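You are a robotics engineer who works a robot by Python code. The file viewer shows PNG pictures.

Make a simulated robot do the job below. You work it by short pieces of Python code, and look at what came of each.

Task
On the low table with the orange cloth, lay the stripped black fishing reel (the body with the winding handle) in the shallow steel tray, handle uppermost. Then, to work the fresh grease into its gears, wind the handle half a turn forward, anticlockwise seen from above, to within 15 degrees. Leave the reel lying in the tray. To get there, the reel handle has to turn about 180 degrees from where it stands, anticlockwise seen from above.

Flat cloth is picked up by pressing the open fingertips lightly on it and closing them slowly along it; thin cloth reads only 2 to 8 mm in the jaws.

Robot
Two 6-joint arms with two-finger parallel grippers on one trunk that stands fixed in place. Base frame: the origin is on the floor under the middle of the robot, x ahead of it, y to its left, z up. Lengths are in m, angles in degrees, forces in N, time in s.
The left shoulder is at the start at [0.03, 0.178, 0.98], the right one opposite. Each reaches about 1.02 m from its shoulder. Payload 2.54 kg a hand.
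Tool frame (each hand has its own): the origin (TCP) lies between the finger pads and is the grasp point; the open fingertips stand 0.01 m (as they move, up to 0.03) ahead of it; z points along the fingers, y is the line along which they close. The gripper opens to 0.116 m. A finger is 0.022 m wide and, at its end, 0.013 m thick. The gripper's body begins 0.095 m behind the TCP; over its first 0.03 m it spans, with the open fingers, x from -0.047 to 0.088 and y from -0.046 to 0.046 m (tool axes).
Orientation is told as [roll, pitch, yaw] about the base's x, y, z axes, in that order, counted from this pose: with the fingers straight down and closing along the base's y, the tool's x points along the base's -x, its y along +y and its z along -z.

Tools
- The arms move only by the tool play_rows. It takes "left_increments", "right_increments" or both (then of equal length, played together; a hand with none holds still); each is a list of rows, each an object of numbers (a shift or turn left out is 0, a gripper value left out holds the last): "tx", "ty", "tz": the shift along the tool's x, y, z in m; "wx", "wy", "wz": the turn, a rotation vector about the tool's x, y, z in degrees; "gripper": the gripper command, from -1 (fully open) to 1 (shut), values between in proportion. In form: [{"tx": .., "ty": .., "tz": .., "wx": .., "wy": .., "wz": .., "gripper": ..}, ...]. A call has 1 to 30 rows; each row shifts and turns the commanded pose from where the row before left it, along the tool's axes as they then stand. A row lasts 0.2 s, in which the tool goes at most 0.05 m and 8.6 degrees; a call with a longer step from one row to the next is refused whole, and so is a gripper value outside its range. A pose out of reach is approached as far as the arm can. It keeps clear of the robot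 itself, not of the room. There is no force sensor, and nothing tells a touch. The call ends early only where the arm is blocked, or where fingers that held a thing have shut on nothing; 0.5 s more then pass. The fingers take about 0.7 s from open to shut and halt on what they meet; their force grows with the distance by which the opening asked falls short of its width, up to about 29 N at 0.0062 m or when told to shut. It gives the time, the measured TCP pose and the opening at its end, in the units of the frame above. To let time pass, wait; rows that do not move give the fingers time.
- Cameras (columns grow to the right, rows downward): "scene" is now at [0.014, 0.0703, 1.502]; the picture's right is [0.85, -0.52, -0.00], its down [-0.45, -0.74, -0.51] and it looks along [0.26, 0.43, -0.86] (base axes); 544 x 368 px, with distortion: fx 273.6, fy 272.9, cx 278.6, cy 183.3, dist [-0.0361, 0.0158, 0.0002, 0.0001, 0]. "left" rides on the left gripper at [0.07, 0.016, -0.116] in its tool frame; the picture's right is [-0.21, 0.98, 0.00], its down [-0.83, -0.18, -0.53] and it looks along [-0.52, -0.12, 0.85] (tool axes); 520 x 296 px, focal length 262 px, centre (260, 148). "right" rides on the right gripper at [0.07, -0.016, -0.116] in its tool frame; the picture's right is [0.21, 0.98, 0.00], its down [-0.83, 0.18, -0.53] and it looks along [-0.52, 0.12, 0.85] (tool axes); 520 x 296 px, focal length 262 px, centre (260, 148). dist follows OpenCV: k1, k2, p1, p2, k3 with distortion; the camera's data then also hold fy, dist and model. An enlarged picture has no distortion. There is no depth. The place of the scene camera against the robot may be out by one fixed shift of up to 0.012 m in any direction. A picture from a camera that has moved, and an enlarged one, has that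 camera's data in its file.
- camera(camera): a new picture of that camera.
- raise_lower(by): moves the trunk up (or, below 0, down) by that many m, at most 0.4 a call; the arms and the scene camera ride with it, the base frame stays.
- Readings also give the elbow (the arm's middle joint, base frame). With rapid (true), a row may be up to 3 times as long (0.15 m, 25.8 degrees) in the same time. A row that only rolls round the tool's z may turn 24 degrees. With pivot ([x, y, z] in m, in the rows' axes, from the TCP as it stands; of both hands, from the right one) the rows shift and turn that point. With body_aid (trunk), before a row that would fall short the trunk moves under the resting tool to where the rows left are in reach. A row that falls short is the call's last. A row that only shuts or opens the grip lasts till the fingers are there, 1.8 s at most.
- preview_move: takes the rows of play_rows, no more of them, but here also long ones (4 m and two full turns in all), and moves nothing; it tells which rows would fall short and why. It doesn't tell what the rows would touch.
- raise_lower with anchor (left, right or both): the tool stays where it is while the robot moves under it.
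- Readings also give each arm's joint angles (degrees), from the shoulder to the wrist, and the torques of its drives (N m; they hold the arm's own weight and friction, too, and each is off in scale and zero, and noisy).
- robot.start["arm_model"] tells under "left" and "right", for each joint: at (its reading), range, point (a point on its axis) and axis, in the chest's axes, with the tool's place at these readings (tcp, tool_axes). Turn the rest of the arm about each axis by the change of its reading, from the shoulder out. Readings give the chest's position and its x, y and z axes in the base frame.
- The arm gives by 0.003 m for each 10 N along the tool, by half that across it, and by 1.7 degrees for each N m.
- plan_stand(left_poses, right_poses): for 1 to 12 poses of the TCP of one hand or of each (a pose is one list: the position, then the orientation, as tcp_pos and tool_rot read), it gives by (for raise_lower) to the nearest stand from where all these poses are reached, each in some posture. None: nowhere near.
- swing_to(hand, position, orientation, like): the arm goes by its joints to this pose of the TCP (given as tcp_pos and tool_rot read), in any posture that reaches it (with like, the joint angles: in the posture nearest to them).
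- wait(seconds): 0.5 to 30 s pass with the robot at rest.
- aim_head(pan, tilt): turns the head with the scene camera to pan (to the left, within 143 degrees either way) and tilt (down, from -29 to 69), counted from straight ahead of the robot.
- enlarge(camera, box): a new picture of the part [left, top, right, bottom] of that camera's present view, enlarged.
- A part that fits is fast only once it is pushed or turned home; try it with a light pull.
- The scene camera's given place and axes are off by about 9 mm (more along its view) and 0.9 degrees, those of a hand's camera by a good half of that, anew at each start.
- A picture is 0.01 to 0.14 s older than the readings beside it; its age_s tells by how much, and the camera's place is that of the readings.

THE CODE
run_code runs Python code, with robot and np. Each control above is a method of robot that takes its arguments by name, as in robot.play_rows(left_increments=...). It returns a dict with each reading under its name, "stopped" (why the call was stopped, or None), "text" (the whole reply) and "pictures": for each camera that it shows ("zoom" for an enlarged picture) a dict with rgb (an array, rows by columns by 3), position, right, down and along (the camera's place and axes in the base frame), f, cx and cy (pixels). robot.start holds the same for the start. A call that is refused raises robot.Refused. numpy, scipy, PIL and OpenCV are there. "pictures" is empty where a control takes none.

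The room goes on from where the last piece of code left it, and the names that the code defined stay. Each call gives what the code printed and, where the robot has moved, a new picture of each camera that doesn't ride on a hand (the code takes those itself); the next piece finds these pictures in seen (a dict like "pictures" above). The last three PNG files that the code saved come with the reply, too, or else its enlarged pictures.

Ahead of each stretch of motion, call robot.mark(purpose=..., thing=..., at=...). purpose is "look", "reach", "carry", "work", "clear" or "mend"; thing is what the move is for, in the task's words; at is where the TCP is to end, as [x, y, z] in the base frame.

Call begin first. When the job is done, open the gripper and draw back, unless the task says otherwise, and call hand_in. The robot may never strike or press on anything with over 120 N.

Request:
begin()

```text
The code runs in /workdir/runs/start0.
time: 0.0
left_tcp_pos: [0.1478, 0.5325, 0.9143]
left_tool_rot: [-0.1, 0.1, 0.0]
left_gripper_width: 0.1163
left_joint angles: [71.7, -1.1, 0.0, 121.8, 0.0, 90.0, -71.7]
left_joint torques: [-0.22, -10.32, 0.43, -11.53, 0.02, -0.01, -0.03]
left_elbow: [0.0275, 0.1705, 1.3333]
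right_tcp_pos: [0.4695, 0.0306, 0.8804]
right_tool_rot: [-0.2, 0.1, 0.0]
right_gripper_width: 0.116
right_joint angles: [-25.3, 19.2, 0.0, 124.7, 0.0, 90.0, 25.3]
right_joint torques: [-0.48, -16.51, 0.61, -11.66, -0.17, 0.0, 0.04]
right_elbow: [0.1379, -0.1297, 1.3121]
trunk travel left (down, up): [-0.028, 0.512]
chest position: [0.0015, 0.0014, 0.9791]
chest axes: [[1.0, 0.0, -0.0017], [0.0, 1.0, -0.0013], [0.0017, 0.0013, 1.0]]
head pan, tilt: [58.7, 59.5]
at 0 s; pictures: scene
```

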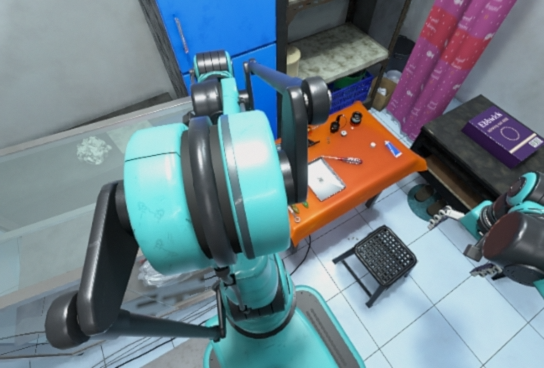

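```python
import cv2
from PIL import Image
print(robot.start.keys())
print(robot.start['arm_model'])
p=robot.start['pictures']['scene']
print({k:v for k,v in p.items() if k!='rgb'})
z=robot.enlarge(camera='scene',box=[280,90,440,250])
print(z['text'])
zp=z['pictures']['zoom']
print({k:v for k,v in zp.items() if k!='rgb'},zp['rgb'].shape)
Image.fromarray(zp['rgb']).save('z0.png')
l=robot.camera(camera='left');r=robot.camera(camera='right')
Image.fromarray(l['pictures']['left']['rgb']).save('l0.png')
Image.fromarray(r['pictures']['right']['rgb']).save('r0.png')
print(l['text'])
```

```text
dict_keys(['stopped', 'text', 'time', 'left_tcp_pos', 'left_tool_rot', 'left_gripper_width', 'left_joint angles', 'left_joint torques', 'left_elbow', 'right_tcp_pos', 'right_tool_rot', 'right_gripper_width', 'right_joint angles', 'right_joint torques', 'right_elbow', 'trunk travel left (down, up)', 'chest position', 'chest axes', 'head pan, tilt', 'pictures', 'arm_model'])
{'left': {'at': [71.71, -1.05, 0.0, 121.79, 0.03, 89.95, -71.71], 'range': [[-129.0, 129.0], [-52.0, 84.0], [0.0, 0.0], [28.0, 167.0], [-164.0, 164.0], [-115.0, 115.0], [-172.0, 172.0]], 'point': [[0.0286, 0.177, -0.1622], [0.0283, 0.1768, 0.0016], [0.0276, 0.1748, 0.1077], [0.0257, 0.1702, 0.3551], [0.113, 0.4339, 0.1837], [0.1444, 0.5288, 0.1839], [0.1446, 0.5289, 0.1189]], 'axis': [[-0.0017, -0.0013, 1.0], [0.0, 0.0, 0.0], [0.0, 0.0, 0.0], [0.0, 0.0, 0.0], [-0.3138, -0.9495, -0.0018], [-0.9495, 0.3138, -0.0016], [-0.0024, -0.0019, 1.0]], 'slides': [False, False, False, False, False, False, False], 'tcp': [0.145, 0.5293, -0.0611], 'tool_axes': [[-1.0, -0.0001, -0.0024], [-0.0001, 1.0, 0.0019], [0.0024, 0.0019, -1.0]]}, 'right': {'at': [-25.29, 19.2, 0.0, 124.66, 0.0, 89.95, 25.3], 'range': [[-129.0, 129.0], [-52.0,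 84.0], [0.0, 0.0], [28.0, 167.0], [-164.0, 164.0], [-115.0, 115.0], [-172.0, 172.0]], 'point': [[0.0286, -0.1792, -0.1626], [0.0283, -0.1794, 0.0011], [0.0597, -0.1647, 0.1014], [0.1329, -0.1302, 0.3353], [0.3759, -0.0153, 0.1502], [0.4664, 0.0275, 0.1505], [0.4665, 0.0276, 0.0855]], 'axis': [[0.0017, 0.0013, -1.0], [0.0, 0.0, 0.0], [0.0, 0.0, 0.0], [0.0, 0.0, 0.0], [0.9041, 0.4273, 0.0021], [-0.4273, 0.9041, 0.0004], [0.0024, 0.0016, -1.0]], 'slides': [False, False, False, False, False, False, False], 'tcp': [0.467, 0.0279, -0.0945], 'tool_axes': [[-1.0, 0.0, -0.0024], [0.0001, 1.0, 0.0016], [0.0024, 0.0016, -1.0]]}}
{'position': array([0.014 , 0.0703, 1.502 ]), 'right': array([ 8.545e-01, -5.195e-01, -8.000e-04]), 'down': array([-0.4483, -0.7365, -0.5065]), 'along': array([ 0.2626,  0.4331, -0.8622]), 'f': 273.6, 'cx': 278.6, 'cy': 183.3, 'fy': 272.9, 'dist': array([-0.0361,  0.0158,  0.0002,  0.0001,  0.    ]), 'model': 'radial', 'age_s': 0.036}
2.28 times; it has an f, cx and cy of its own
{'position': array([0.014 , 0.0703, 1.502 ]), 'right': array([ 8.545e-01, -5.195e-01, -8.000e-04]), 'down': array([-0.4483, -0.7365, -0.5065]), 'along': array([ 0.2626,  0.4331, -0.8622]), 'f': 624.9, 'cx': 83.4, 'cy': 216.5, 'age_s': 0.036} (371, 544, 3)
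taken
at 0 s; pictures: z0.png, l0.png, r0.png
```

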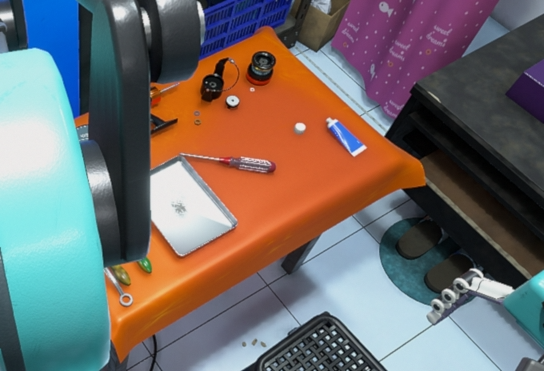

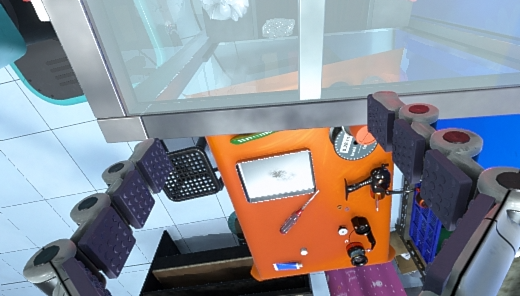

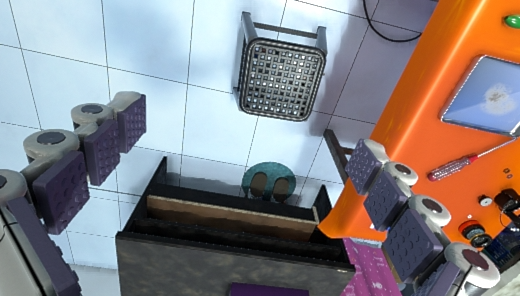

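```python
def info(p): return {k:(np.round(v,4) if isinstance(v,np.ndarray) else v) for k,v in p.items() if k!='rgb'}
def save(p,name,s=2):
    im=Image.fromarray(p['rgb']); im=im.resize((im.width*s,im.height*s),Image.LANCZOS); im.save(name)
def zoom(cam,box,name,s=2):
    z=robot.enlarge(camera=cam,box=box); p=z['pictures']['zoom']; save(p,name,s); print(name,z['text'],info(p),p['rgb'].shape); return p
L0=l['pictures']['left'];R0=r['pictures']['right'];S0=p
print(info(L0));print(info(R0))
Lz1=zoom('left',[200,110,440,290],'a.png')
Lz2=zoom('left',[335,155,425,210],'b.png')
Lz3=zoom('left',[230,140,330,210],'c.png')
```

```text
{'position': array([0.0785, 0.5466, 1.0318]), 'right': array([2.157e-01, 9.764e-01, 7.000e-04]), 'down': array([ 0.826 , -0.1829,  0.5332]), 'along': array([ 0.5208, -0.1144, -0.846 ]), 'f': 261.6, 'cx': 260.0, 'cy': 148.0, 'age_s': 0.045}
{'position': array([0.4005, 0.0159, 0.9952]), 'right': array([-0.2141,  0.9768, -0.0012]), 'down': array([0.8261, 0.1817, 0.5335]), 'along': array([ 0.5214,  0.1132, -0.8458]), 'f': 261.6, 'cx': 260.0, 'cy': 148.0, 'age_s': 0.045}
a.png 1.64 times; it has an f, cx and cy of its own {'position': array([0.0785, 0.5466, 1.0318]), 'right': array([2.157e-01, 9.764e-01, 7.000e-04]), 'down': array([ 0.826 , -0.1829,  0.5332]), 'along': array([ 0.5208, -0.1144, -0.846 ]), 'f': 430.2, 'cx': 161.3, 'cy': 62.5, 'age_s': 0.045} (296, 520, 3)
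b.png 5.38 times; it has an f, cx and cy of its own {'position': array([0.0785, 0.5466, 1.0318]), 'right': array([2.157e-01, 9.764e-01, 7.000e-04]), 'down': array([ 0.826 , -0.1829,  0.5332]), 'along': array([ 0.5208, -0.1144, -0.846 ]), 'f': 1407.8, 'cx': -385.8, 'cy': -37.7, 'age_s': 0.045} (296, 520, 3)
c.png 4.23 times; it has an f, cx and cy of its own {'position': array([0.0785, 0.5466, 1.0318]), 'right': array([2.157e-01, 9.764e-01, 7.000e-04]), 'down': array([ 0.826 , -0.1829,  0.5332]), 'along': array([ 0.5208, -0.1144, -0.846 ]), 'f': 1106.1, 'cx': 175.4, 'cy': 33.8, 'age_s': 0.045} (296, 520, 3)
at 0 s; pictures: a.png, b.png, c.png
```

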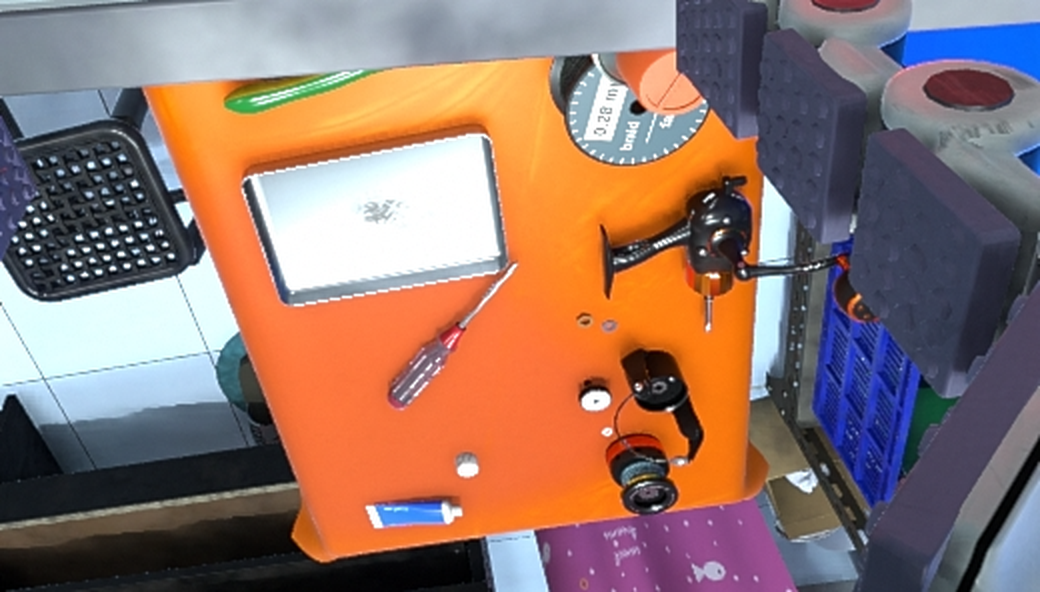

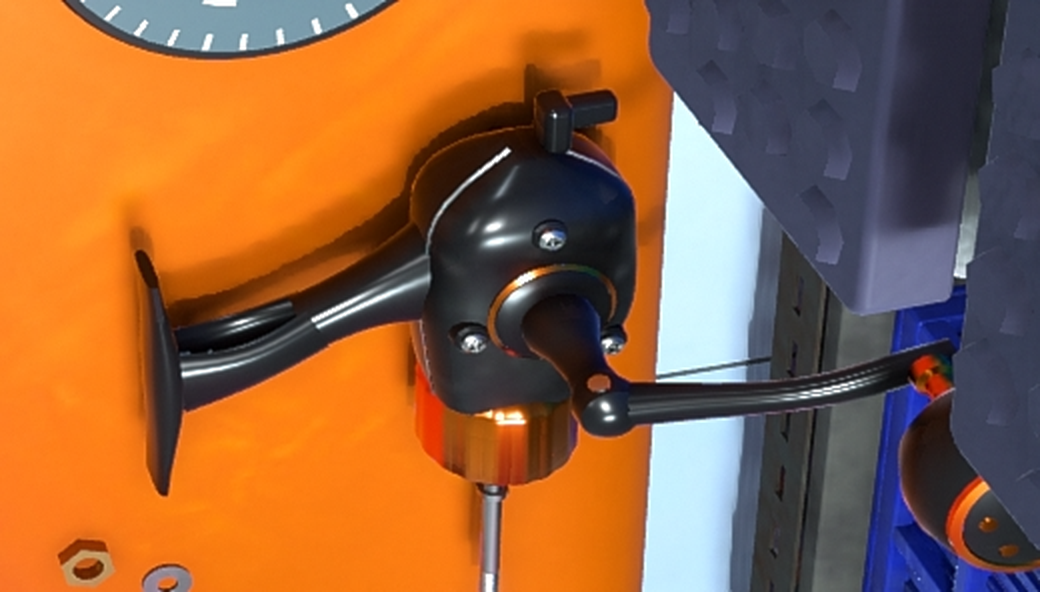

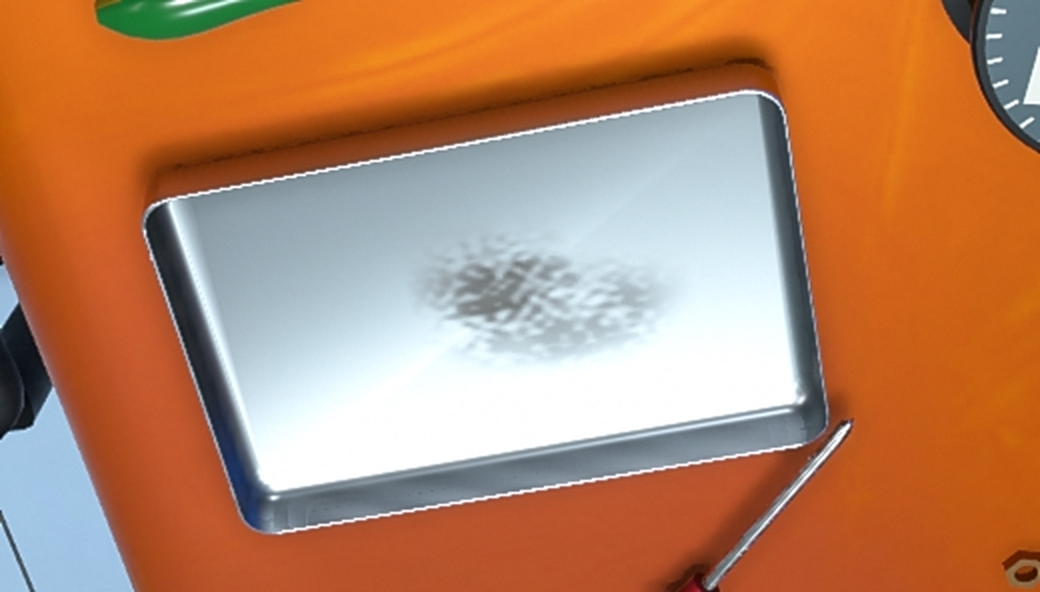

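```python
Sz1=zoom('scene',[295,145,365,205],'a.png')
Sz2=zoom('scene',[290,105,370,160],'b.png')
Rz1=zoom('right',[400,40,520,240],'c.png')
```

```text
a.png 6.15 times; it has an f, cx and cy of its own {'position': array([0.014 , 0.0703, 1.502 ]), 'right': array([ 8.545e-01, -5.195e-01, -8.000e-04]), 'down': array([-0.4483, -0.7365, -0.5065]), 'along': array([ 0.2626,  0.4331, -0.8622]), 'f': 1682.1, 'cx': -45.2, 'cy': 237.0, 'age_s': 0.036} (371, 544, 3)
b.png 6.68 times; it has an f, cx and cy of its own {'position': array([0.014 , 0.0703, 1.502 ]), 'right': array([ 8.545e-01, -5.195e-01, -8.000e-04]), 'down': array([-0.4483, -0.7365, -0.5065]), 'along': array([ 0.2626,  0.4331, -0.8622]), 'f': 1827.4, 'cx': -73.1, 'cy': 527.4, 'age_s': 0.036} (371, 544, 3)
c.png 1.48 times; it has an f, cx and cy of its own {'position': array([0.4005, 0.0159, 0.9952]), 'right': array([-0.2141,  0.9768, -0.0012]), 'down': array([0.8261, 0.1817, 0.5335]), 'along': array([ 0.5214,  0.1132, -0.8458]), 'f': 387.1, 'cx': 135.2, 'cy': 159.8, 'age_s': 0.045} (296, 520, 3)
at 0 s; pictures: a.png, b.png, c.png
```

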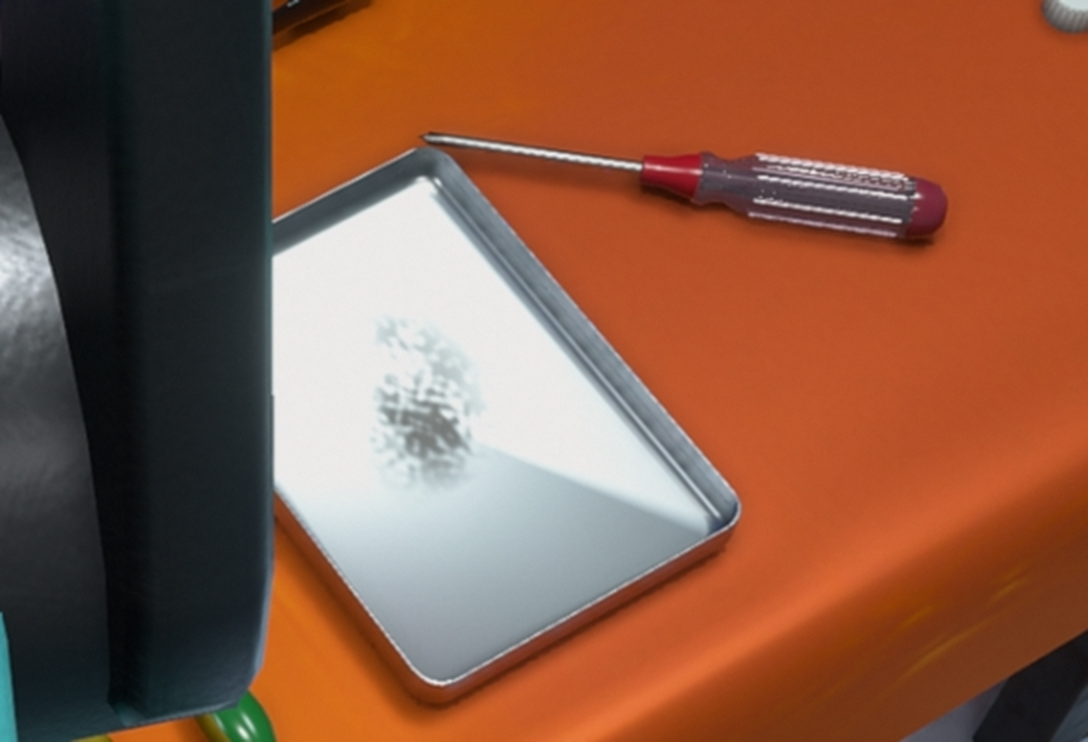

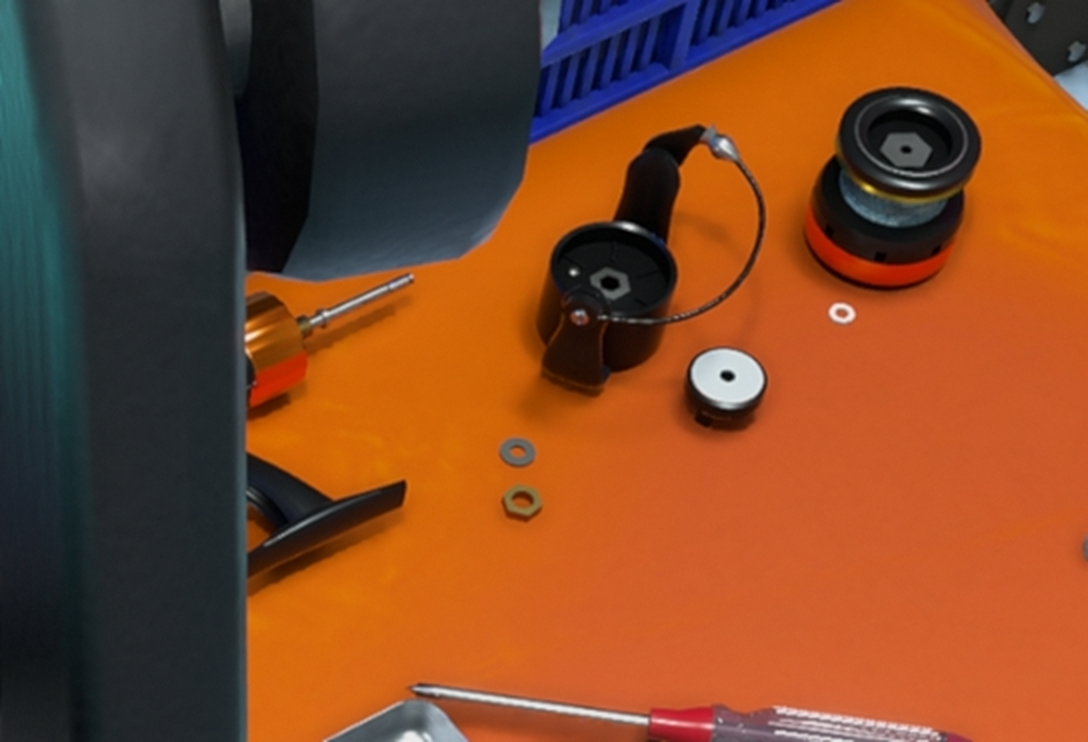

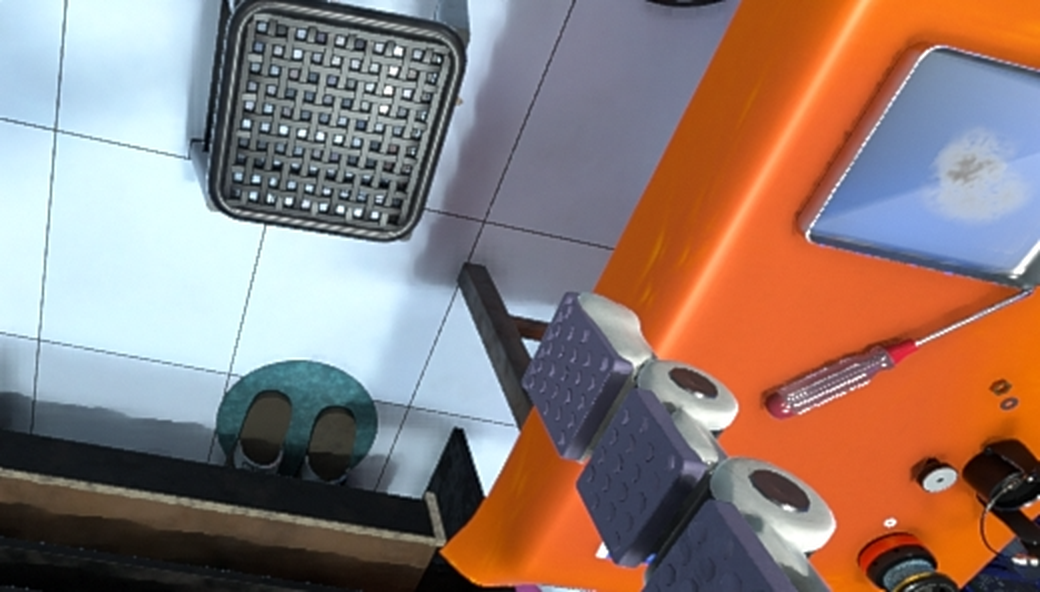

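```python
def ray(p,u,v,s=2):
    u=u/s;v=v/s
    x=(u-p['cx'])/p['f'];y=(v-p['cy'])/p.get('fy',p['f'])
    if 'dist' in p:
        K=np.array([[p['f'],0,p['cx']],[0,p['fy'],p['cy']],[0,0,1]])
        x,y=cv2.undistortPoints(np.array([[[u,v]]],float),K,np.array(p['dist']))[0,0]
    d=x*np.array(p['right'])+y*np.array(p['down'])+np.array(p['along'])
    return np.array(p['position'],float),d/np.linalg.norm(d)
def tri(*rs):
    A=np.zeros((3,3));b=np.zeros(3)
    for o,d in rs:
        M=np.eye(3)-np.outer(d,d);A+=M;b+=M@o
    X=np.linalg.solve(A,b)
    return np.round(X,4),np.round([np.linalg.norm(np.cross(X-o,d)) for o,d in rs],4)
def onz(r,z):
    o,d=r;return np.round(o+d*(z-o[2])/d[2],4)
def proj(p,X,s=2):
    d=np.array(X)-p['position'];z=d@p['along']
    return np.array([(d@p['right']/z*p['f']+p['cx'])*s,(d@p['down']/z*p.get('fy',p['f'])+p['cy'])*s])
print('nut',tri(ray(Lz2,87,563),ray(Sz2,521,500),ray(Rz1,1001,387)))
print('washer',tri(ray(Lz2,167,581),ray(Sz2,517,451),ray(Rz1,1009,404)))
print('white washer',tri(ray(Lz1,607,432),ray(Sz2,842,313),ray(Rz1,890,522)))
print('knobcap',tri(ray(Lz1,595,399),ray(Sz2,727,375),ray(Rz1,938,479)))
print('sdtip',tri(ray(Lz3,851,421),ray(Sz2,410,689),ray(Rz1,1034,290)))
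print('shaft tip',tri(ray(Lz1,708,332),ray(Sz2,412,278)))
print('foot tip',tri(ray(Lz2,166,494),ray(Sz2,405,483)))
print('tray c1',tri(ray(Lz3,255,530),ray(Sz1,738,515),ray(Rz1,806,236)))
print('tray c2',tri(ray(Lz3,149,210),ray(Sz1,438,684),ray(Rz1,928,47)))
print('tray c3',tri(ray(Lz3,824,436),ray(Sz1,430,147)))
```

```text
nut (array([0.6333, 0.6454, 0.5109]), array([0.0031, 0.0069, 0.0044]))
washer (array([0.6469, 0.6654, 0.5088]), array([0.0032, 0.0074, 0.0051]))
white washer (array([0.7842, 0.6566, 0.5091]), array([0.004 , 0.0078, 0.0048]))
knobcap (array([0.721 , 0.6465, 0.522 ]), array([0.003 , 0.0067, 0.0049]))
sdtip (array([0.5493, 0.5956, 0.5197]), array([0.0031, 0.0077, 0.0051]))
shaft tip (array([0.654 , 0.7404, 0.5202]), array([0.0057, 0.0057]))
foot tip (array([0.5949, 0.6622, 0.5243]), array([0.0053, 0.0053]))
tray c1 (array([0.5453, 0.4099, 0.5266]), array([0.0041, 0.008 , 0.004 ]))
tray c2 (array([0.4214, 0.4101, 0.5257]), array([0.0034, 0.0068, 0.0037]))
tray c3 (array([0.5477, 0.5867, 0.521 ]), array([0.0053, 0.0053]))
at 0 s; pictures: none, as the robot has not moved
```

```python
print('nut',tri(ray(Lz2,87,563),ray(Rz1,1001,387)))
print('washer',tri(ray(Lz2,167,581),ray(Rz1,1009,404)))
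print('white washer',tri(ray(Lz1,607,432),ray(Rz1,890,522)))
print('knobcap',tri(ray(Lz1,595,399),ray(Rz1,938,479)))
print('sdtip',tri(ray(Lz3,851,421),ray(Rz1,1034,290)))
print('tray c1',tri(ray(Lz3,255,530),ray(Rz1,806,236)))
print('tray c2',tri(ray(Lz3,149,210),ray(Rz1,928,47)))
for n,uv in dict(c1=(248,536),c2=(140,205),c3=(833,440),c4=(781,86)).items(): print(n,onz(ray(Lz3,*uv),0.522))
for n,(u,v,z) in dict(foot1=(142,252,.52),foot2=(166,494,.52),stem0=(183,365,.52),stem1=(425,275,.52),bodyrear=(530,128,.52),bodyL=(415,260,.52),bodyR=(635,260,.52),boss=(555,312,.54),elbow=(605,413,.57),knobbase=(930,365,.58),knobtop=(1000,530,.63),shaft=(490,490,.52),lever=(615,103,.52),edge=(660,300,.505)).items(): print(n,onz(ray(Lz2,u,v),z))
for n,(u,v,z) in dict(tfl=(325,555,.505),tfr=(750,495,.505),nl=(165,85,.505),spool=(637,105,.53),cup=(672,80,.6),cab1=(0,92,0.9),cab2=(670,50,0.9)).items(): print(n,onz(ray(Lz1,u,v),z))
Lz4=zoom('left',[60,0,480,170],'a.png')
save(S0,'b.png',2)
Sz3=zoom('scene',[0,60,320,368],'c.png')
```

```text
nut (array([0.6356, 0.649 , 0.5117]), array([0.0013, 0.0013]))
washer (array([0.6495, 0.6694, 0.5094]), array([0.0018, 0.0018]))
white washer (array([0.7875, 0.6613, 0.5094]), array([0.0014, 0.0014]))
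knobcap (array([0.7235, 0.6503, 0.5225]), array([0.0019, 0.0019]))
sdtip (array([0.5515, 0.599 , 0.5209]), array([0.0015, 0.0015]))
tray c1 (array([0.5472, 0.413 , 0.5285]), array([0.0001, 0.0001]))
tray c2 (array([0.4225, 0.4129, 0.5279]), array([0.0001, 0.0001]))
c1 [0.5553 0.4086 0.522 ]
c2 [0.4244 0.4094 0.522 ]
c3 [0.5551 0.5922 0.522 ]
c4 [0.4236 0.5914 0.522 ]
foot1 [0.527  0.6649 0.52  ]
foot2 [0.6054 0.6671 0.52  ]
stem0 [0.564  0.6728 0.52  ]
stem1 [0.5482 0.729  0.52  ]
bodyrear [0.5098 0.7519 0.52  ]
bodyL [0.5431 0.7267 0.52  ]
bodyR [0.5542 0.7767 0.52  ]
boss [0.5472 0.7507 0.54  ]
elbow [0.5503 0.7497 0.57  ]
knobbase [0.5411 0.8116 0.58  ]
knobtop [0.537  0.7998 0.63  ]
shaft [0.6213 0.745  0.52  ]
lever [0.5068 0.7703 0.52  ]
edge [0.5822 0.7899 0.505 ]
tfl [0.9277 0.362  0.505 ]
tfr [0.9188 0.7961 0.505 ]
nl [0.3464 0.3744 0.505 ]
spool [0.4179 0.6908 0.53  ]
cup [0.3579 0.6908 0.6   ]
cab1 [0.1406 0.4746 0.9   ]
cab2 [0.1577 0.5903 0.9   ]
a.png 1.24 times; it has an f, cx and cy of its own {'position': array([0.0785, 0.5466, 1.0318]), 'right': array([2.157e-01, 9.764e-01, 7.000e-04]), 'down': array([ 0.826 , -0.1829,  0.5332]), 'along': array([ 0.5208, -0.1144, -0.846 ]), 'f': 323.9, 'cx': 247.6, 'cy': 183.2, 'age_s': 0.045} (296, 520, 3)
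c.png 1.18 times; it has an f, cx and cy of its own {'position': array([0.014 , 0.0703, 1.502 ]), 'right': array([ 8.545e-01, -5.195e-01, -8.000e-04]), 'down': array([-0.4483, -0.7365, -0.5065]), 'along': array([ 0.2626,  0.4331, -0.8622]), 'f': 322.6, 'cx': 337.5, 'cy': 148.9, 'age_s': 0.036} (371, 544, 3)
at 0 s; pictures: a.png, b.png, c.png
```

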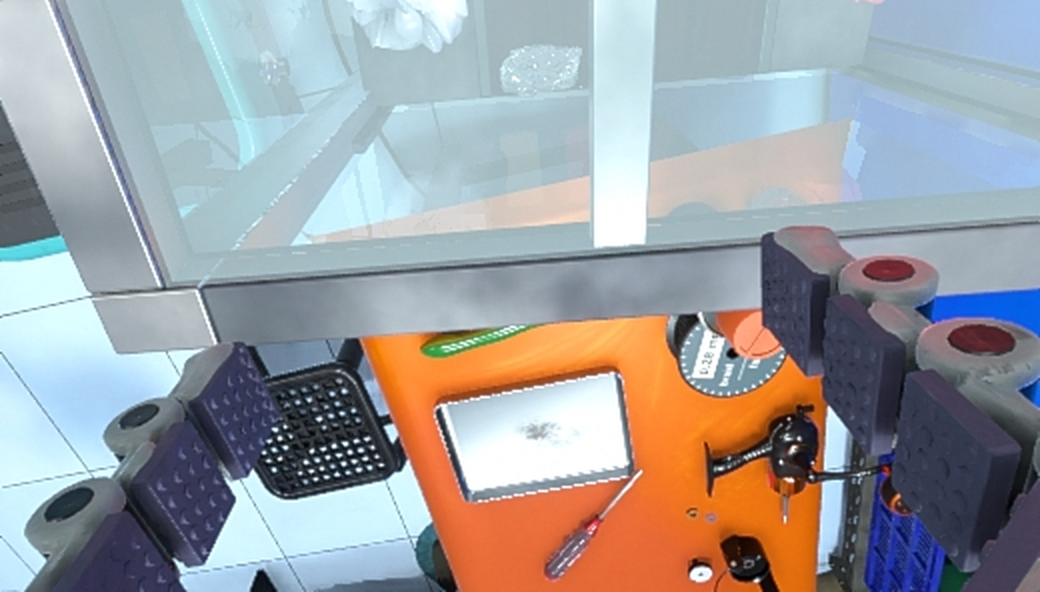

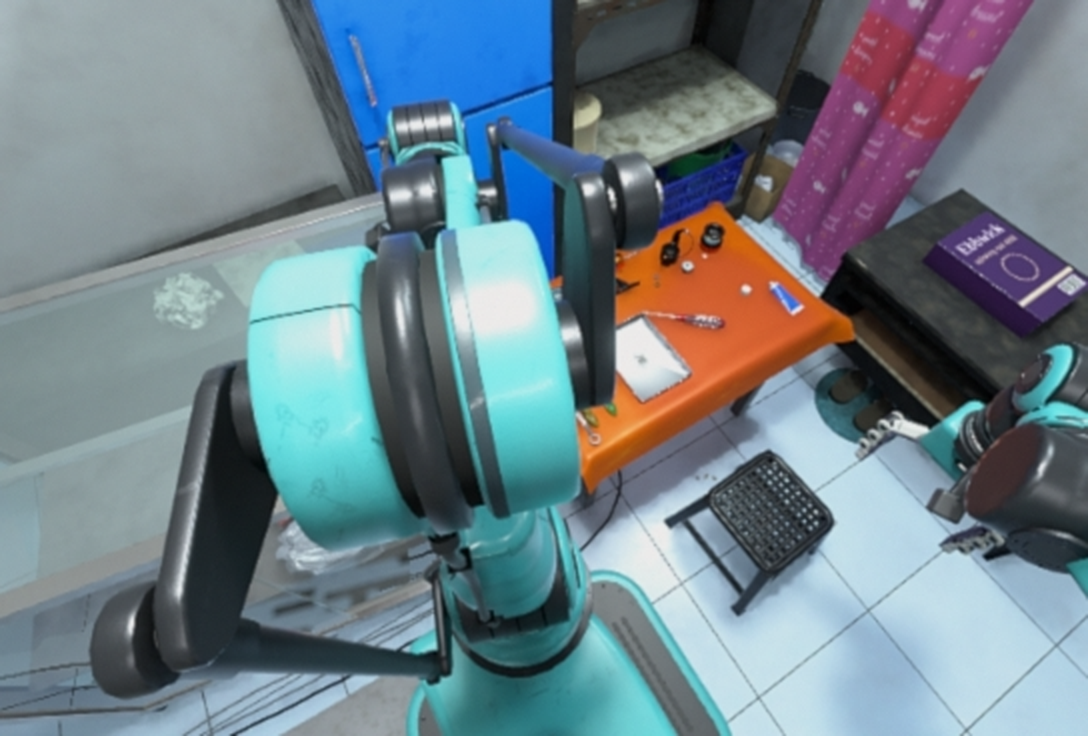

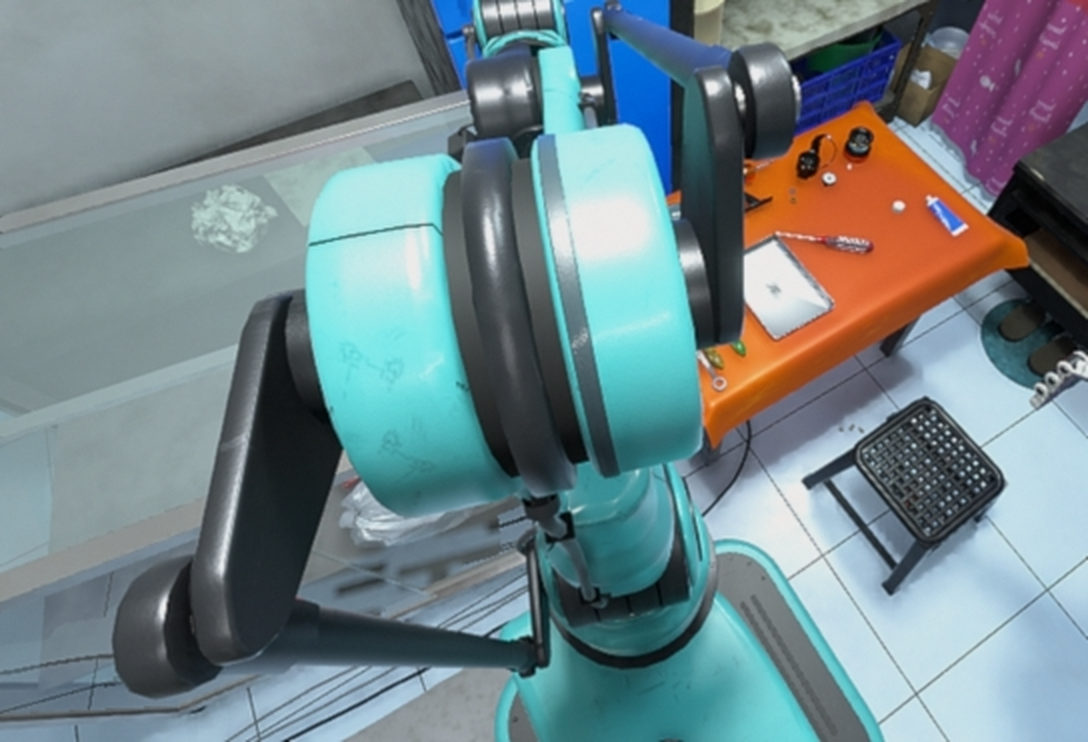

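```python
from scipy.spatial.transform import Rotation as Rot, Slerp
R00=np.diag([-1.,1,-1])
def Rm(rpy): return Rot.from_euler('xyz',rpy,degrees=True).as_matrix()@R00
def rpy(R): return Rot.from_matrix(R@R00.T).as_euler('xyz',degrees=True)
for z in [0.7,0.75,0.8,0.85,0.88]:
    print(z,'L',onz(ray(Lz4,0,62),z),onz(ray(Lz4,115,351),z),onz(ray(Lz4,760,308),z),'S',onz(ray(Sz3,0,612),z),onz(ray(Sz3,190,548),z),'far',onz(ray(Sz3,0,217),z),onz(ray(Sz3,465,92),z))
for t in [0,10,15,20,25,30]:
    R=Rm([0,-t,106]); 
    r_=robot.plan_stand(left_poses=[[0.553,0.708,0.52,0,-t,106]])
    print(t,np.round(R[:,2],2),r_['text'])
```

```text
0.7 L [0.0688 0.3123 0.7   ] [0.2232 0.2828 0.7   ] [0.2769 0.6584 0.7   ] S [-0.601   0.5176  0.7   ] [-0.4056  0.4781  0.7   ] far [-0.5642  1.1446  0.7   ] [0.16   1.0289 0.7   ]
0.75 L [0.0702 0.3476 0.75  ] [0.2014 0.3225 0.75  ] [0.247  0.6416 0.75  ] S [-0.5627  0.4897  0.75  ] [-0.3795  0.4527  0.75  ] far [-0.5281  1.0776  0.75  ] [0.1509 0.9691 0.75  ]
0.8 L [0.0717 0.3829 0.8   ] [0.1796 0.3623 0.8   ] [0.2171 0.6247 0.8   ] S [-0.5243  0.4618  0.8   ] [-0.3533  0.4273  0.8   ] far [-0.4921  1.0106  0.8   ] [0.1418 0.9093 0.8   ]
0.85 L [0.0732 0.4182 0.85  ] [0.1578 0.402  0.85  ] [0.1872 0.6079 0.85  ] S [-0.486   0.4339  0.85  ] [-0.3271  0.4018  0.85  ] far [-0.456   0.9437  0.85  ] [0.1327 0.8496 0.85  ]
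0.88 L [0.074  0.4394 0.88  ] [0.1447 0.4259 0.88  ] [0.1693 0.5978 0.88  ] S [-0.463   0.4172  0.88  ] [-0.3114  0.3866  0.88  ] far [-0.4344  0.9035  0.88  ] [0.1272 0.8137 0.88  ]
0 [ 0.  0. -1.] by: None
10 [-0.05  0.17 -0.98] by: None
15 [-0.07  0.25 -0.97] by: None
20 [-0.09  0.33 -0.94] by: None
25 [-0.12  0.41 -0.91] by: None
30 [-0.14  0.48 -0.87] by: None
at 0 s; pictures: scene
```

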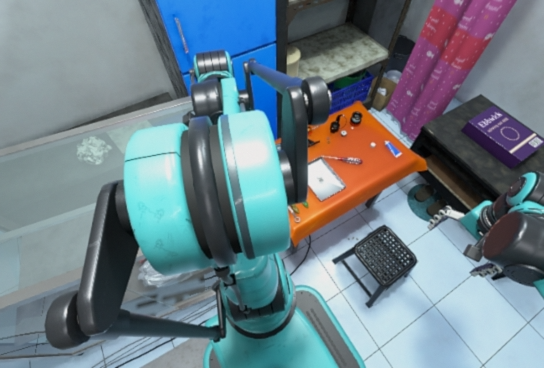

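```python
state={'left':(np.array(robot.start['left_tcp_pos']),Rm(robot.start['left_tool_rot'])),'right':(np.array(robot.start['right_tcp_pos']),Rm(robot.start['right_tool_rot']))}
def row(P0,R0_,P1,R1,g=None):
    t=R0_.T@(np.array(P1)-P0); w=np.degrees(Rot.from_matrix(R0_.T@R1).as_rotvec())
    d=dict(tx=float(t[0]),ty=float(t[1]),tz=float(t[2]),wx=float(w[0]),wy=float(w[1]),wz=float(w[2]))
    if g is not None:d['gripper']=float(g)
    return d
def lean(yaw,t,az):
    # fingers point toward azimuth az, leaning t from straight down
    a=np.radians(az); ax=np.array([np.sin(a),-np.cos(a),0])
    return Rot.from_rotvec(ax*np.radians(t)).as_matrix()@Rm([0,0,yaw])
print(lean(0,30,45)[:,2])
P,R=state['left']
print(robot.preview_move(left_increments=[row(P,R,[0.553,0.708,0.52],Rm([0,-20,106]))])['text'])
for az in [45,75,90,106]:
  for t in [0,10,20,30,40,50,60]:
    R1=lean(az,t,az)
    print(az,t,robot.plan_stand(left_poses=[[0.553,0.708,0.52,*rpy(R1)]])['text'],end=' | ')
  print()
```

```text
[ 0.35355339  0.35355339 -0.8660254 ]
left hand would fall short: row 1 (row 1: joint 2 at its end (1 is at the shoulder); short by 0.039 m and 7.0 degrees; no clear posture reaches the last pose from here; with body_aid the robot looks for a place from which the rows are in reach)
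45 0 by: None | 45 10 by: None | 45 20 by: None | 45 30 by: None | 45 40 by: None | 45 50 by: None | 45 60 by: None | 
75 0 by: None | 75 10 by: None | 75 20 by: None | 75 30 by: None | 75 40 by: None | 75 50 by: None | 75 60 by: None | 
90 0 by: None | 90 10 by: None | 90 20 by: None | 90 30 by: None | 90 40 by: None | 90 50 by: None | 90 60 by: None | 
106 0 by: None | 106 10 by: None | 106 20 by: None | 106 30 by: None | 106 40 by: None | 106 50 by: None | 106 60 by: None |
at 0 s; pictures: scene
```

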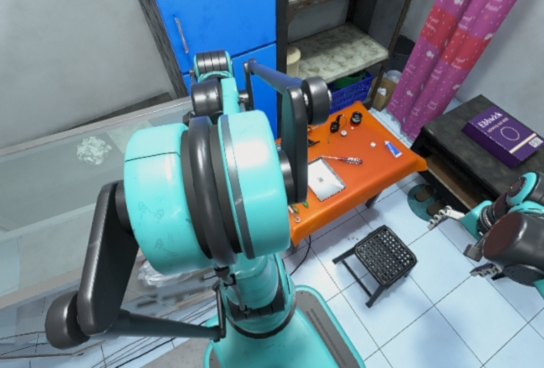

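```python
for z in [0.53,0.54,0.55,0.56]:
 for az in [45,75,106]:
  print(z,az,end=': ')
  for t in [0,10,15,20,25,30,40]:
    R1=lean(106,t,az)
    print(t,robot.plan_stand(left_poses=[[0.553,0.705,z,*rpy(R1)]])['text'],end=' | ')
  print()
Sz4=zoom('scene',[415,190,535,290],'a.png')
save(L0,'b.png',2)
```

```text
0.53 45: 0 by: None | 10 by: None | 15 by: None | 20 by: None | 25 by: 0.0 | 30 by: 0.0 | 40 by: None | 
0.53 75: 0 by: None | 10 by: None | 15 by: None | 20 by: None | 25 by: None | 30 by: None | 40 by: None | 
0.53 106: 0 by: None | 10 by: None | 15 by: None | 20 by: None | 25 by: None | 30 by: None | 40 by: None | 
0.54 45: 0 by: None | 10 by: None | 15 by: None | 20 by: 0.0 | 25 by: 0.0 | 30 by: 0.0 | 40 by: 0.0 | 
0.54 75: 0 by: None | 10 by: None | 15 by: None | 20 by: None | 25 by: 0.0 | 30 by: 0.0 | 40 by: None | 
0.54 106: 0 by: None | 10 by: None | 15 by: None | 20 by: None | 25 by: None | 30 by: None | 40 by: None | 
0.55 45: 0 by: None | 10 by: None | 15 by: 0.0 | 20 by: 0.0 | 25 by: 0.0 | 30 by: 0.0 | 40 by: 0.0 | 
0.55 75: 0 by: None | 10 by: None | 15 by: None | 20 by: 0.0 | 25 by: 0.0 | 30 by: 0.0 | 40 by: 0.0 | 
0.55 106: 0 by: None | 10 by: None | 15 by: None | 20 by: None | 25 by: None | 30 by: None | 40 by: None | 
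0.56 45: 0 by: None | 10 by: None | 15 by: 0.0 | 20 by: 0.0 | 25 by: 0.0 | 30 by: 0.0 | 40 by: 0.0 | 
0.56 75: 0 by: None | 10 by: None | 15 by: 0.0 | 20 by: 0.0 | 25 by: 0.0 | 30 by: 0.0 | 40 by: 0.0 | 
0.56 106: 0 by: None | 10 by: None | 15 by: None | 20 by: None | 25 by: None | 30 by: None | 40 by: None | 
a.png 3.62 times; it has an f, cx and cy of its own {'position': array([0.014 , 0.0703, 1.502 ]), 'right': array([ 8.545e-01, -5.195e-01, -8.000e-04]), 'down': array([-0.4483, -0.7365, -0.5065]), 'along': array([ 0.2626,  0.4331, -0.8622]), 'f': 991.8, 'cx': -451.5, 'cy': -24.5, 'age_s': 0.036} (371, 544, 3)
at 0 s; pictures: scene, a.png, b.png
```

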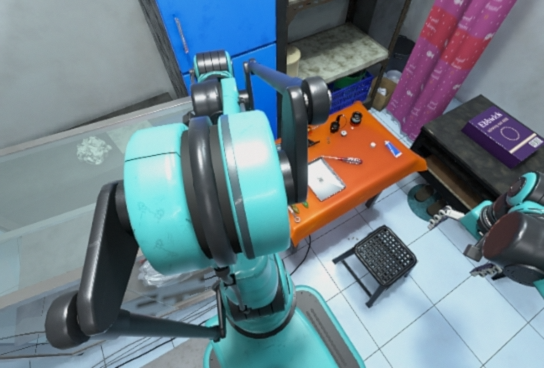

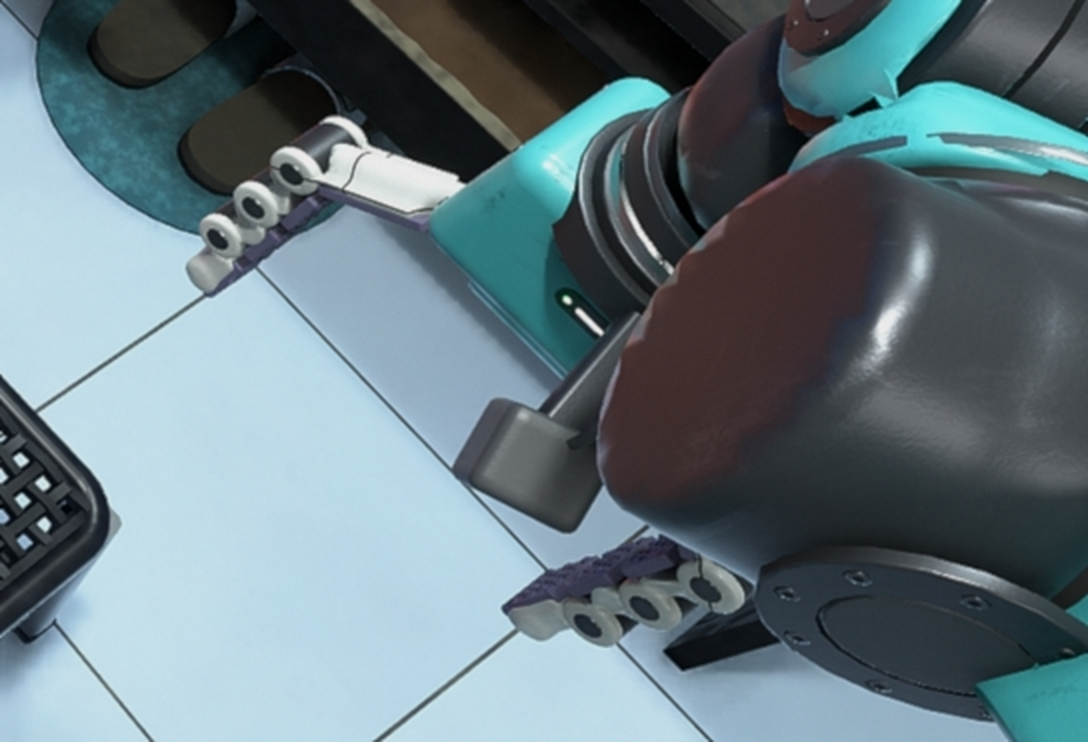

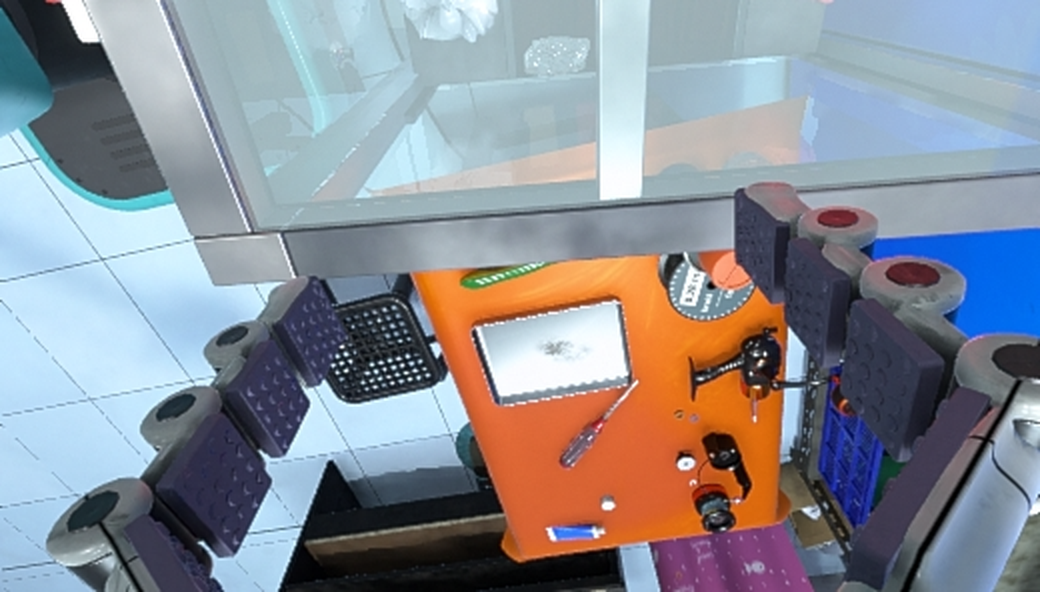

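```python
def toolray(p,u,v,P,R,s=2):
    o,d=ray(p,u,v,s); return R.T@(o-P),R.T@d
def onplane(r,ax,val):
    o,d=r; return np.round(o+d*(val-o[ax])/d[ax],4)
P,R=state['left']
print('cam',R.T@(L0['position']-P))
for n,(u,v,y) in dict(Rtip_a=(735,192,.058),Rtip_b=(737,258,.058),Rd_a=(775,228,.058),Rd_b=(772,303,.058),Rm_a=(830,280,.058),Rp_a=(922,370,.058),Rp_b=(897,458,.058),Ltip_a=(318,280,-.058),Ltip_b=(346,335,-.058),Ld_a=(284,322,-.058),Ld_b=(318,385,-.058)).items():
    print(n,onplane(toolray(L0,u,v,P,R),1,y))
Sz5=zoom('scene',[0,240,160,368],'a.png')
Lz5=zoom('left',[355,150,435,225],'b.png')
```

```text
cam [ 0.06950497  0.01389511 -0.1174033 ]
Rtip_a [0.0088 0.058  0.0116]
Rtip_b [-0.0102  0.058   0.0101]
Rd_a [ 0.0102  0.058  -0.0133]
Rd_b [-0.0097  0.058  -0.0134]
Rm_a [ 0.011   0.058  -0.0369]
Rp_a [ 0.0114  0.058  -0.062 ]
Rp_b [-0.0076  0.058  -0.0614]
Ltip_a [ 0.0081 -0.058   0.0107]
Ltip_b [-0.0121 -0.058   0.011 ]
Ld_a [ 0.0099 -0.058  -0.0126]
Ld_b [-0.0104 -0.058  -0.0132]
a.png 2.82 times; it has an f, cx and cy of its own {'position': array([0.014 , 0.0703, 1.502 ]), 'right': array([ 8.545e-01, -5.195e-01, -8.000e-04]), 'down': array([-0.4483, -0.7365, -0.5065]), 'along': array([ 0.2626,  0.4331, -0.8622]), 'f': 771.1, 'cx': 806.9, 'cy': -161.5, 'age_s': 0.036} (371, 544, 3)
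b.png 3.95 times; it has an f, cx and cy of its own {'position': array([0.0785, 0.5466, 1.0318]), 'right': array([2.157e-01, 9.764e-01, 7.000e-04]), 'down': array([ 0.826 , -0.1829,  0.5332]), 'along': array([ 0.5208, -0.1144, -0.846 ]), 'f': 1032.4, 'cx': -272.8, 'cy': -7.9, 'age_s': 0.045} (296, 520, 3)
at 0 s; pictures: a.png, b.png
```

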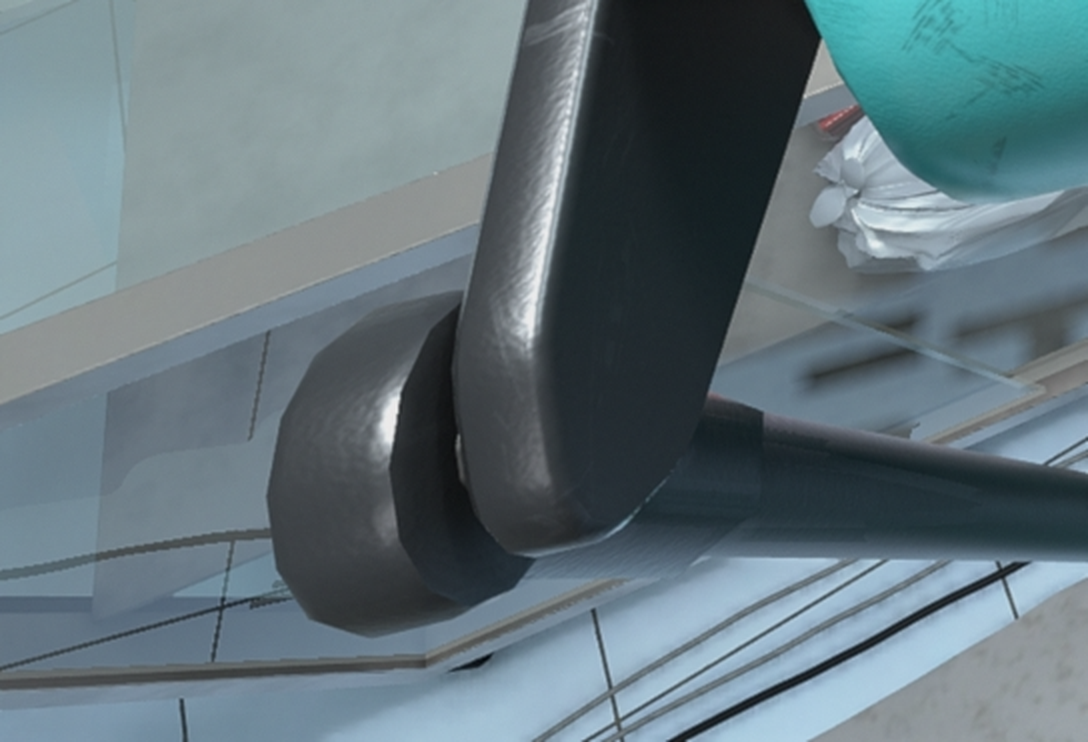

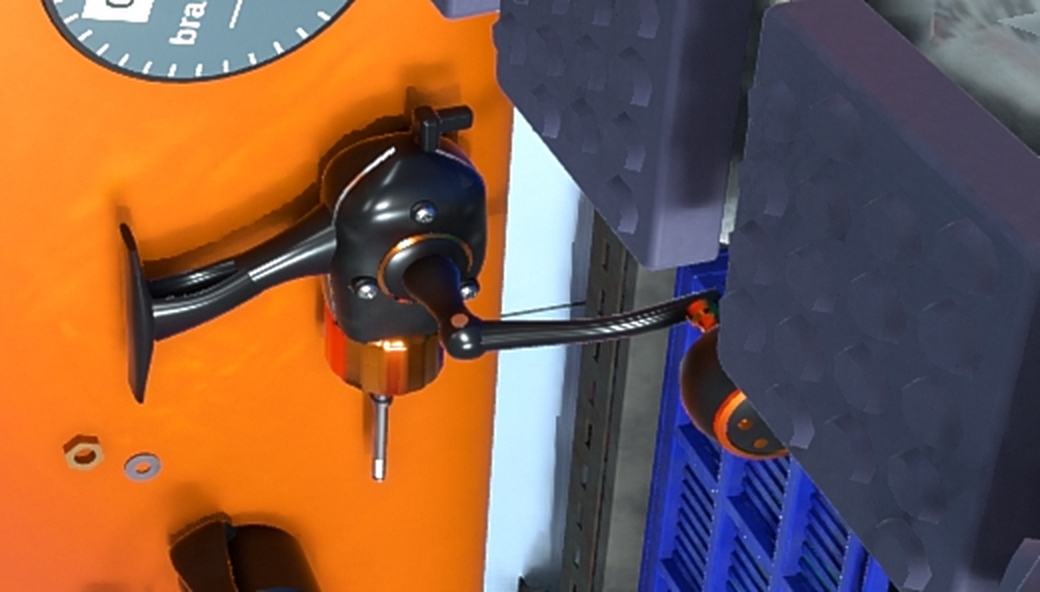

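```python
def plane(r1,r2):
    n=np.cross(r1[1],r2[1]);n/=np.linalg.norm(n);return n,n@r1[0]
n1,d1=plane(ray(Sz5,0,405),ray(Sz5,478,222));n2,d2=plane(ray(Lz4,0,62),ray(Lz4,115,351))
for x in [-0.4,0,0.2]:
    print(x,np.linalg.solve(np.array([n1,n2,[1,0,0]]),[d1,d2,x]))
from scipy.interpolate import CubicSpline, PchipInterpolator
from scipy.spatial.transform import RotationSpline
def gcmd(w): return 1-2*w/0.116
cur={'g':-1.0}
def upd(res):
    state['left']=(np.array(res['left_tcp_pos']),Rm(res['left_tool_rot']))
    print('t',res['time'],'stopped',res['stopped'],'pos',res['left_tcp_pos'],'rot',res['left_tool_rot'],'w',res['left_gripper_width'],'\n q',res['left_joint angles'],'tau',res['left_joint torques'],'chest',res['chest position'])
    return res
def mkrows(wps,vmax=0.035,wmax=7.0,g=None,grange=(0,1),ease=(True,True),start=None):
    P,R=start or state['left']
    Ps=np.array([P]+[np.array(w[0],float) for w in wps]);Rs=Rot.from_matrix([R]+[w[1] for w in wps])
    seg=[max(np.linalg.norm(Ps[i+1]-Ps[i])/vmax,np.degrees((Rs[i].inv()*Rs[i+1]).magnitude())/wmax,1e-3) for i in range(len(wps))]
    T=np.r_[0,np.cumsum(seg)]
    fp=PchipInterpolator(T,Ps);fr=Slerp(T,Rs)
    n=max(2,int(np.ceil(T[-1])))
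    while True:
        v=np.ones(n)
        for k,f in enumerate([0.35,0.7]):
            if k<n:
                if ease[0]: v[k]=min(v[k],f)
                if ease[1]: v[n-1-k]=min(v[n-1-k],f)
        ts=np.clip(np.r_[0,np.cumsum(v)]/v.sum()*T[-1],0,T[-1])
        pp=fp(ts);rr=fr(ts)
        if np.max(np.linalg.norm(np.diff(pp,axis=0),axis=1))<=vmax*1.15 and np.max(np.degrees((rr[:-1].inv()*rr[1:]).magnitude()))<=min(8.4,wmax*1.15):break
        n+=1
    M=rr.as_matrix();rows=[]
    for i in range(n):
        gg=None
        if g is not None:
            f=np.clip(((i+1)/n-grange[0])/(grange[1]-grange[0]),0,1);gg=cur['g']+(g-cur['g'])*f
        rows.append(row(pp[i],M[i],pp[i+1],M[i+1],gg))
    return rows
def play(rows,**k):
    res=robot.play_rows(left_increments=rows,**k)
    for r_ in rows:
        if 'gripper' in r_:cur['g']=r_['gripper']
    return upd(res)
P,R=state['left']
camT=dict(position=R.T@(L0['position']-P),right=R.T@L0['right'],down=R.T@L0['down'],along=R.T@L0['along'])
def camat(P,R): return dict(position=np.array(P)+R@camT['position'],right=R@camT['right'],down=R@camT['down'],along=R@camT['along'],f=261.6,cx=260,cy=148)
W1=(np.array([0.37,0.56,0.83]),lean(48,3,60))
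c=camat(*W1)
for X in [(0.42,0.41,.527),(0.55,0.41,.527),(0.55,0.59,.527),(0.42,0.59,.527),(0.55,0.75,.54),(0.54,0.81,.62),(0.565,0.666,.52)]: print(X,proj(c,X,1).round())
rows=mkrows([(np.array([0.27,0.545,0.89]),lean(25,1,60)),W1]);print(len(rows));print(robot.preview_move(left_increments=rows)['text'])
```

```text
-0.4 [-0.4         0.46123755  0.78351983]
0 [0.         0.39606276 0.79927865]
0.2 [0.2        0.36347536 0.80715805]
(0.42, 0.41, 0.527) [144.  -9.]
(0.55, 0.41, 0.527) [113.  69.]
(0.55, 0.59, 0.527) [213. 125.]
(0.42, 0.59, 0.527) [253.  67.]
(0.55, 0.75, 0.54) [282. 168.]
(0.54, 0.81, 0.62) [315. 207.]
(0.565, 0.666, 0.52) [243. 148.]
8
every row is in reach
at 0 s; pictures: scene
```

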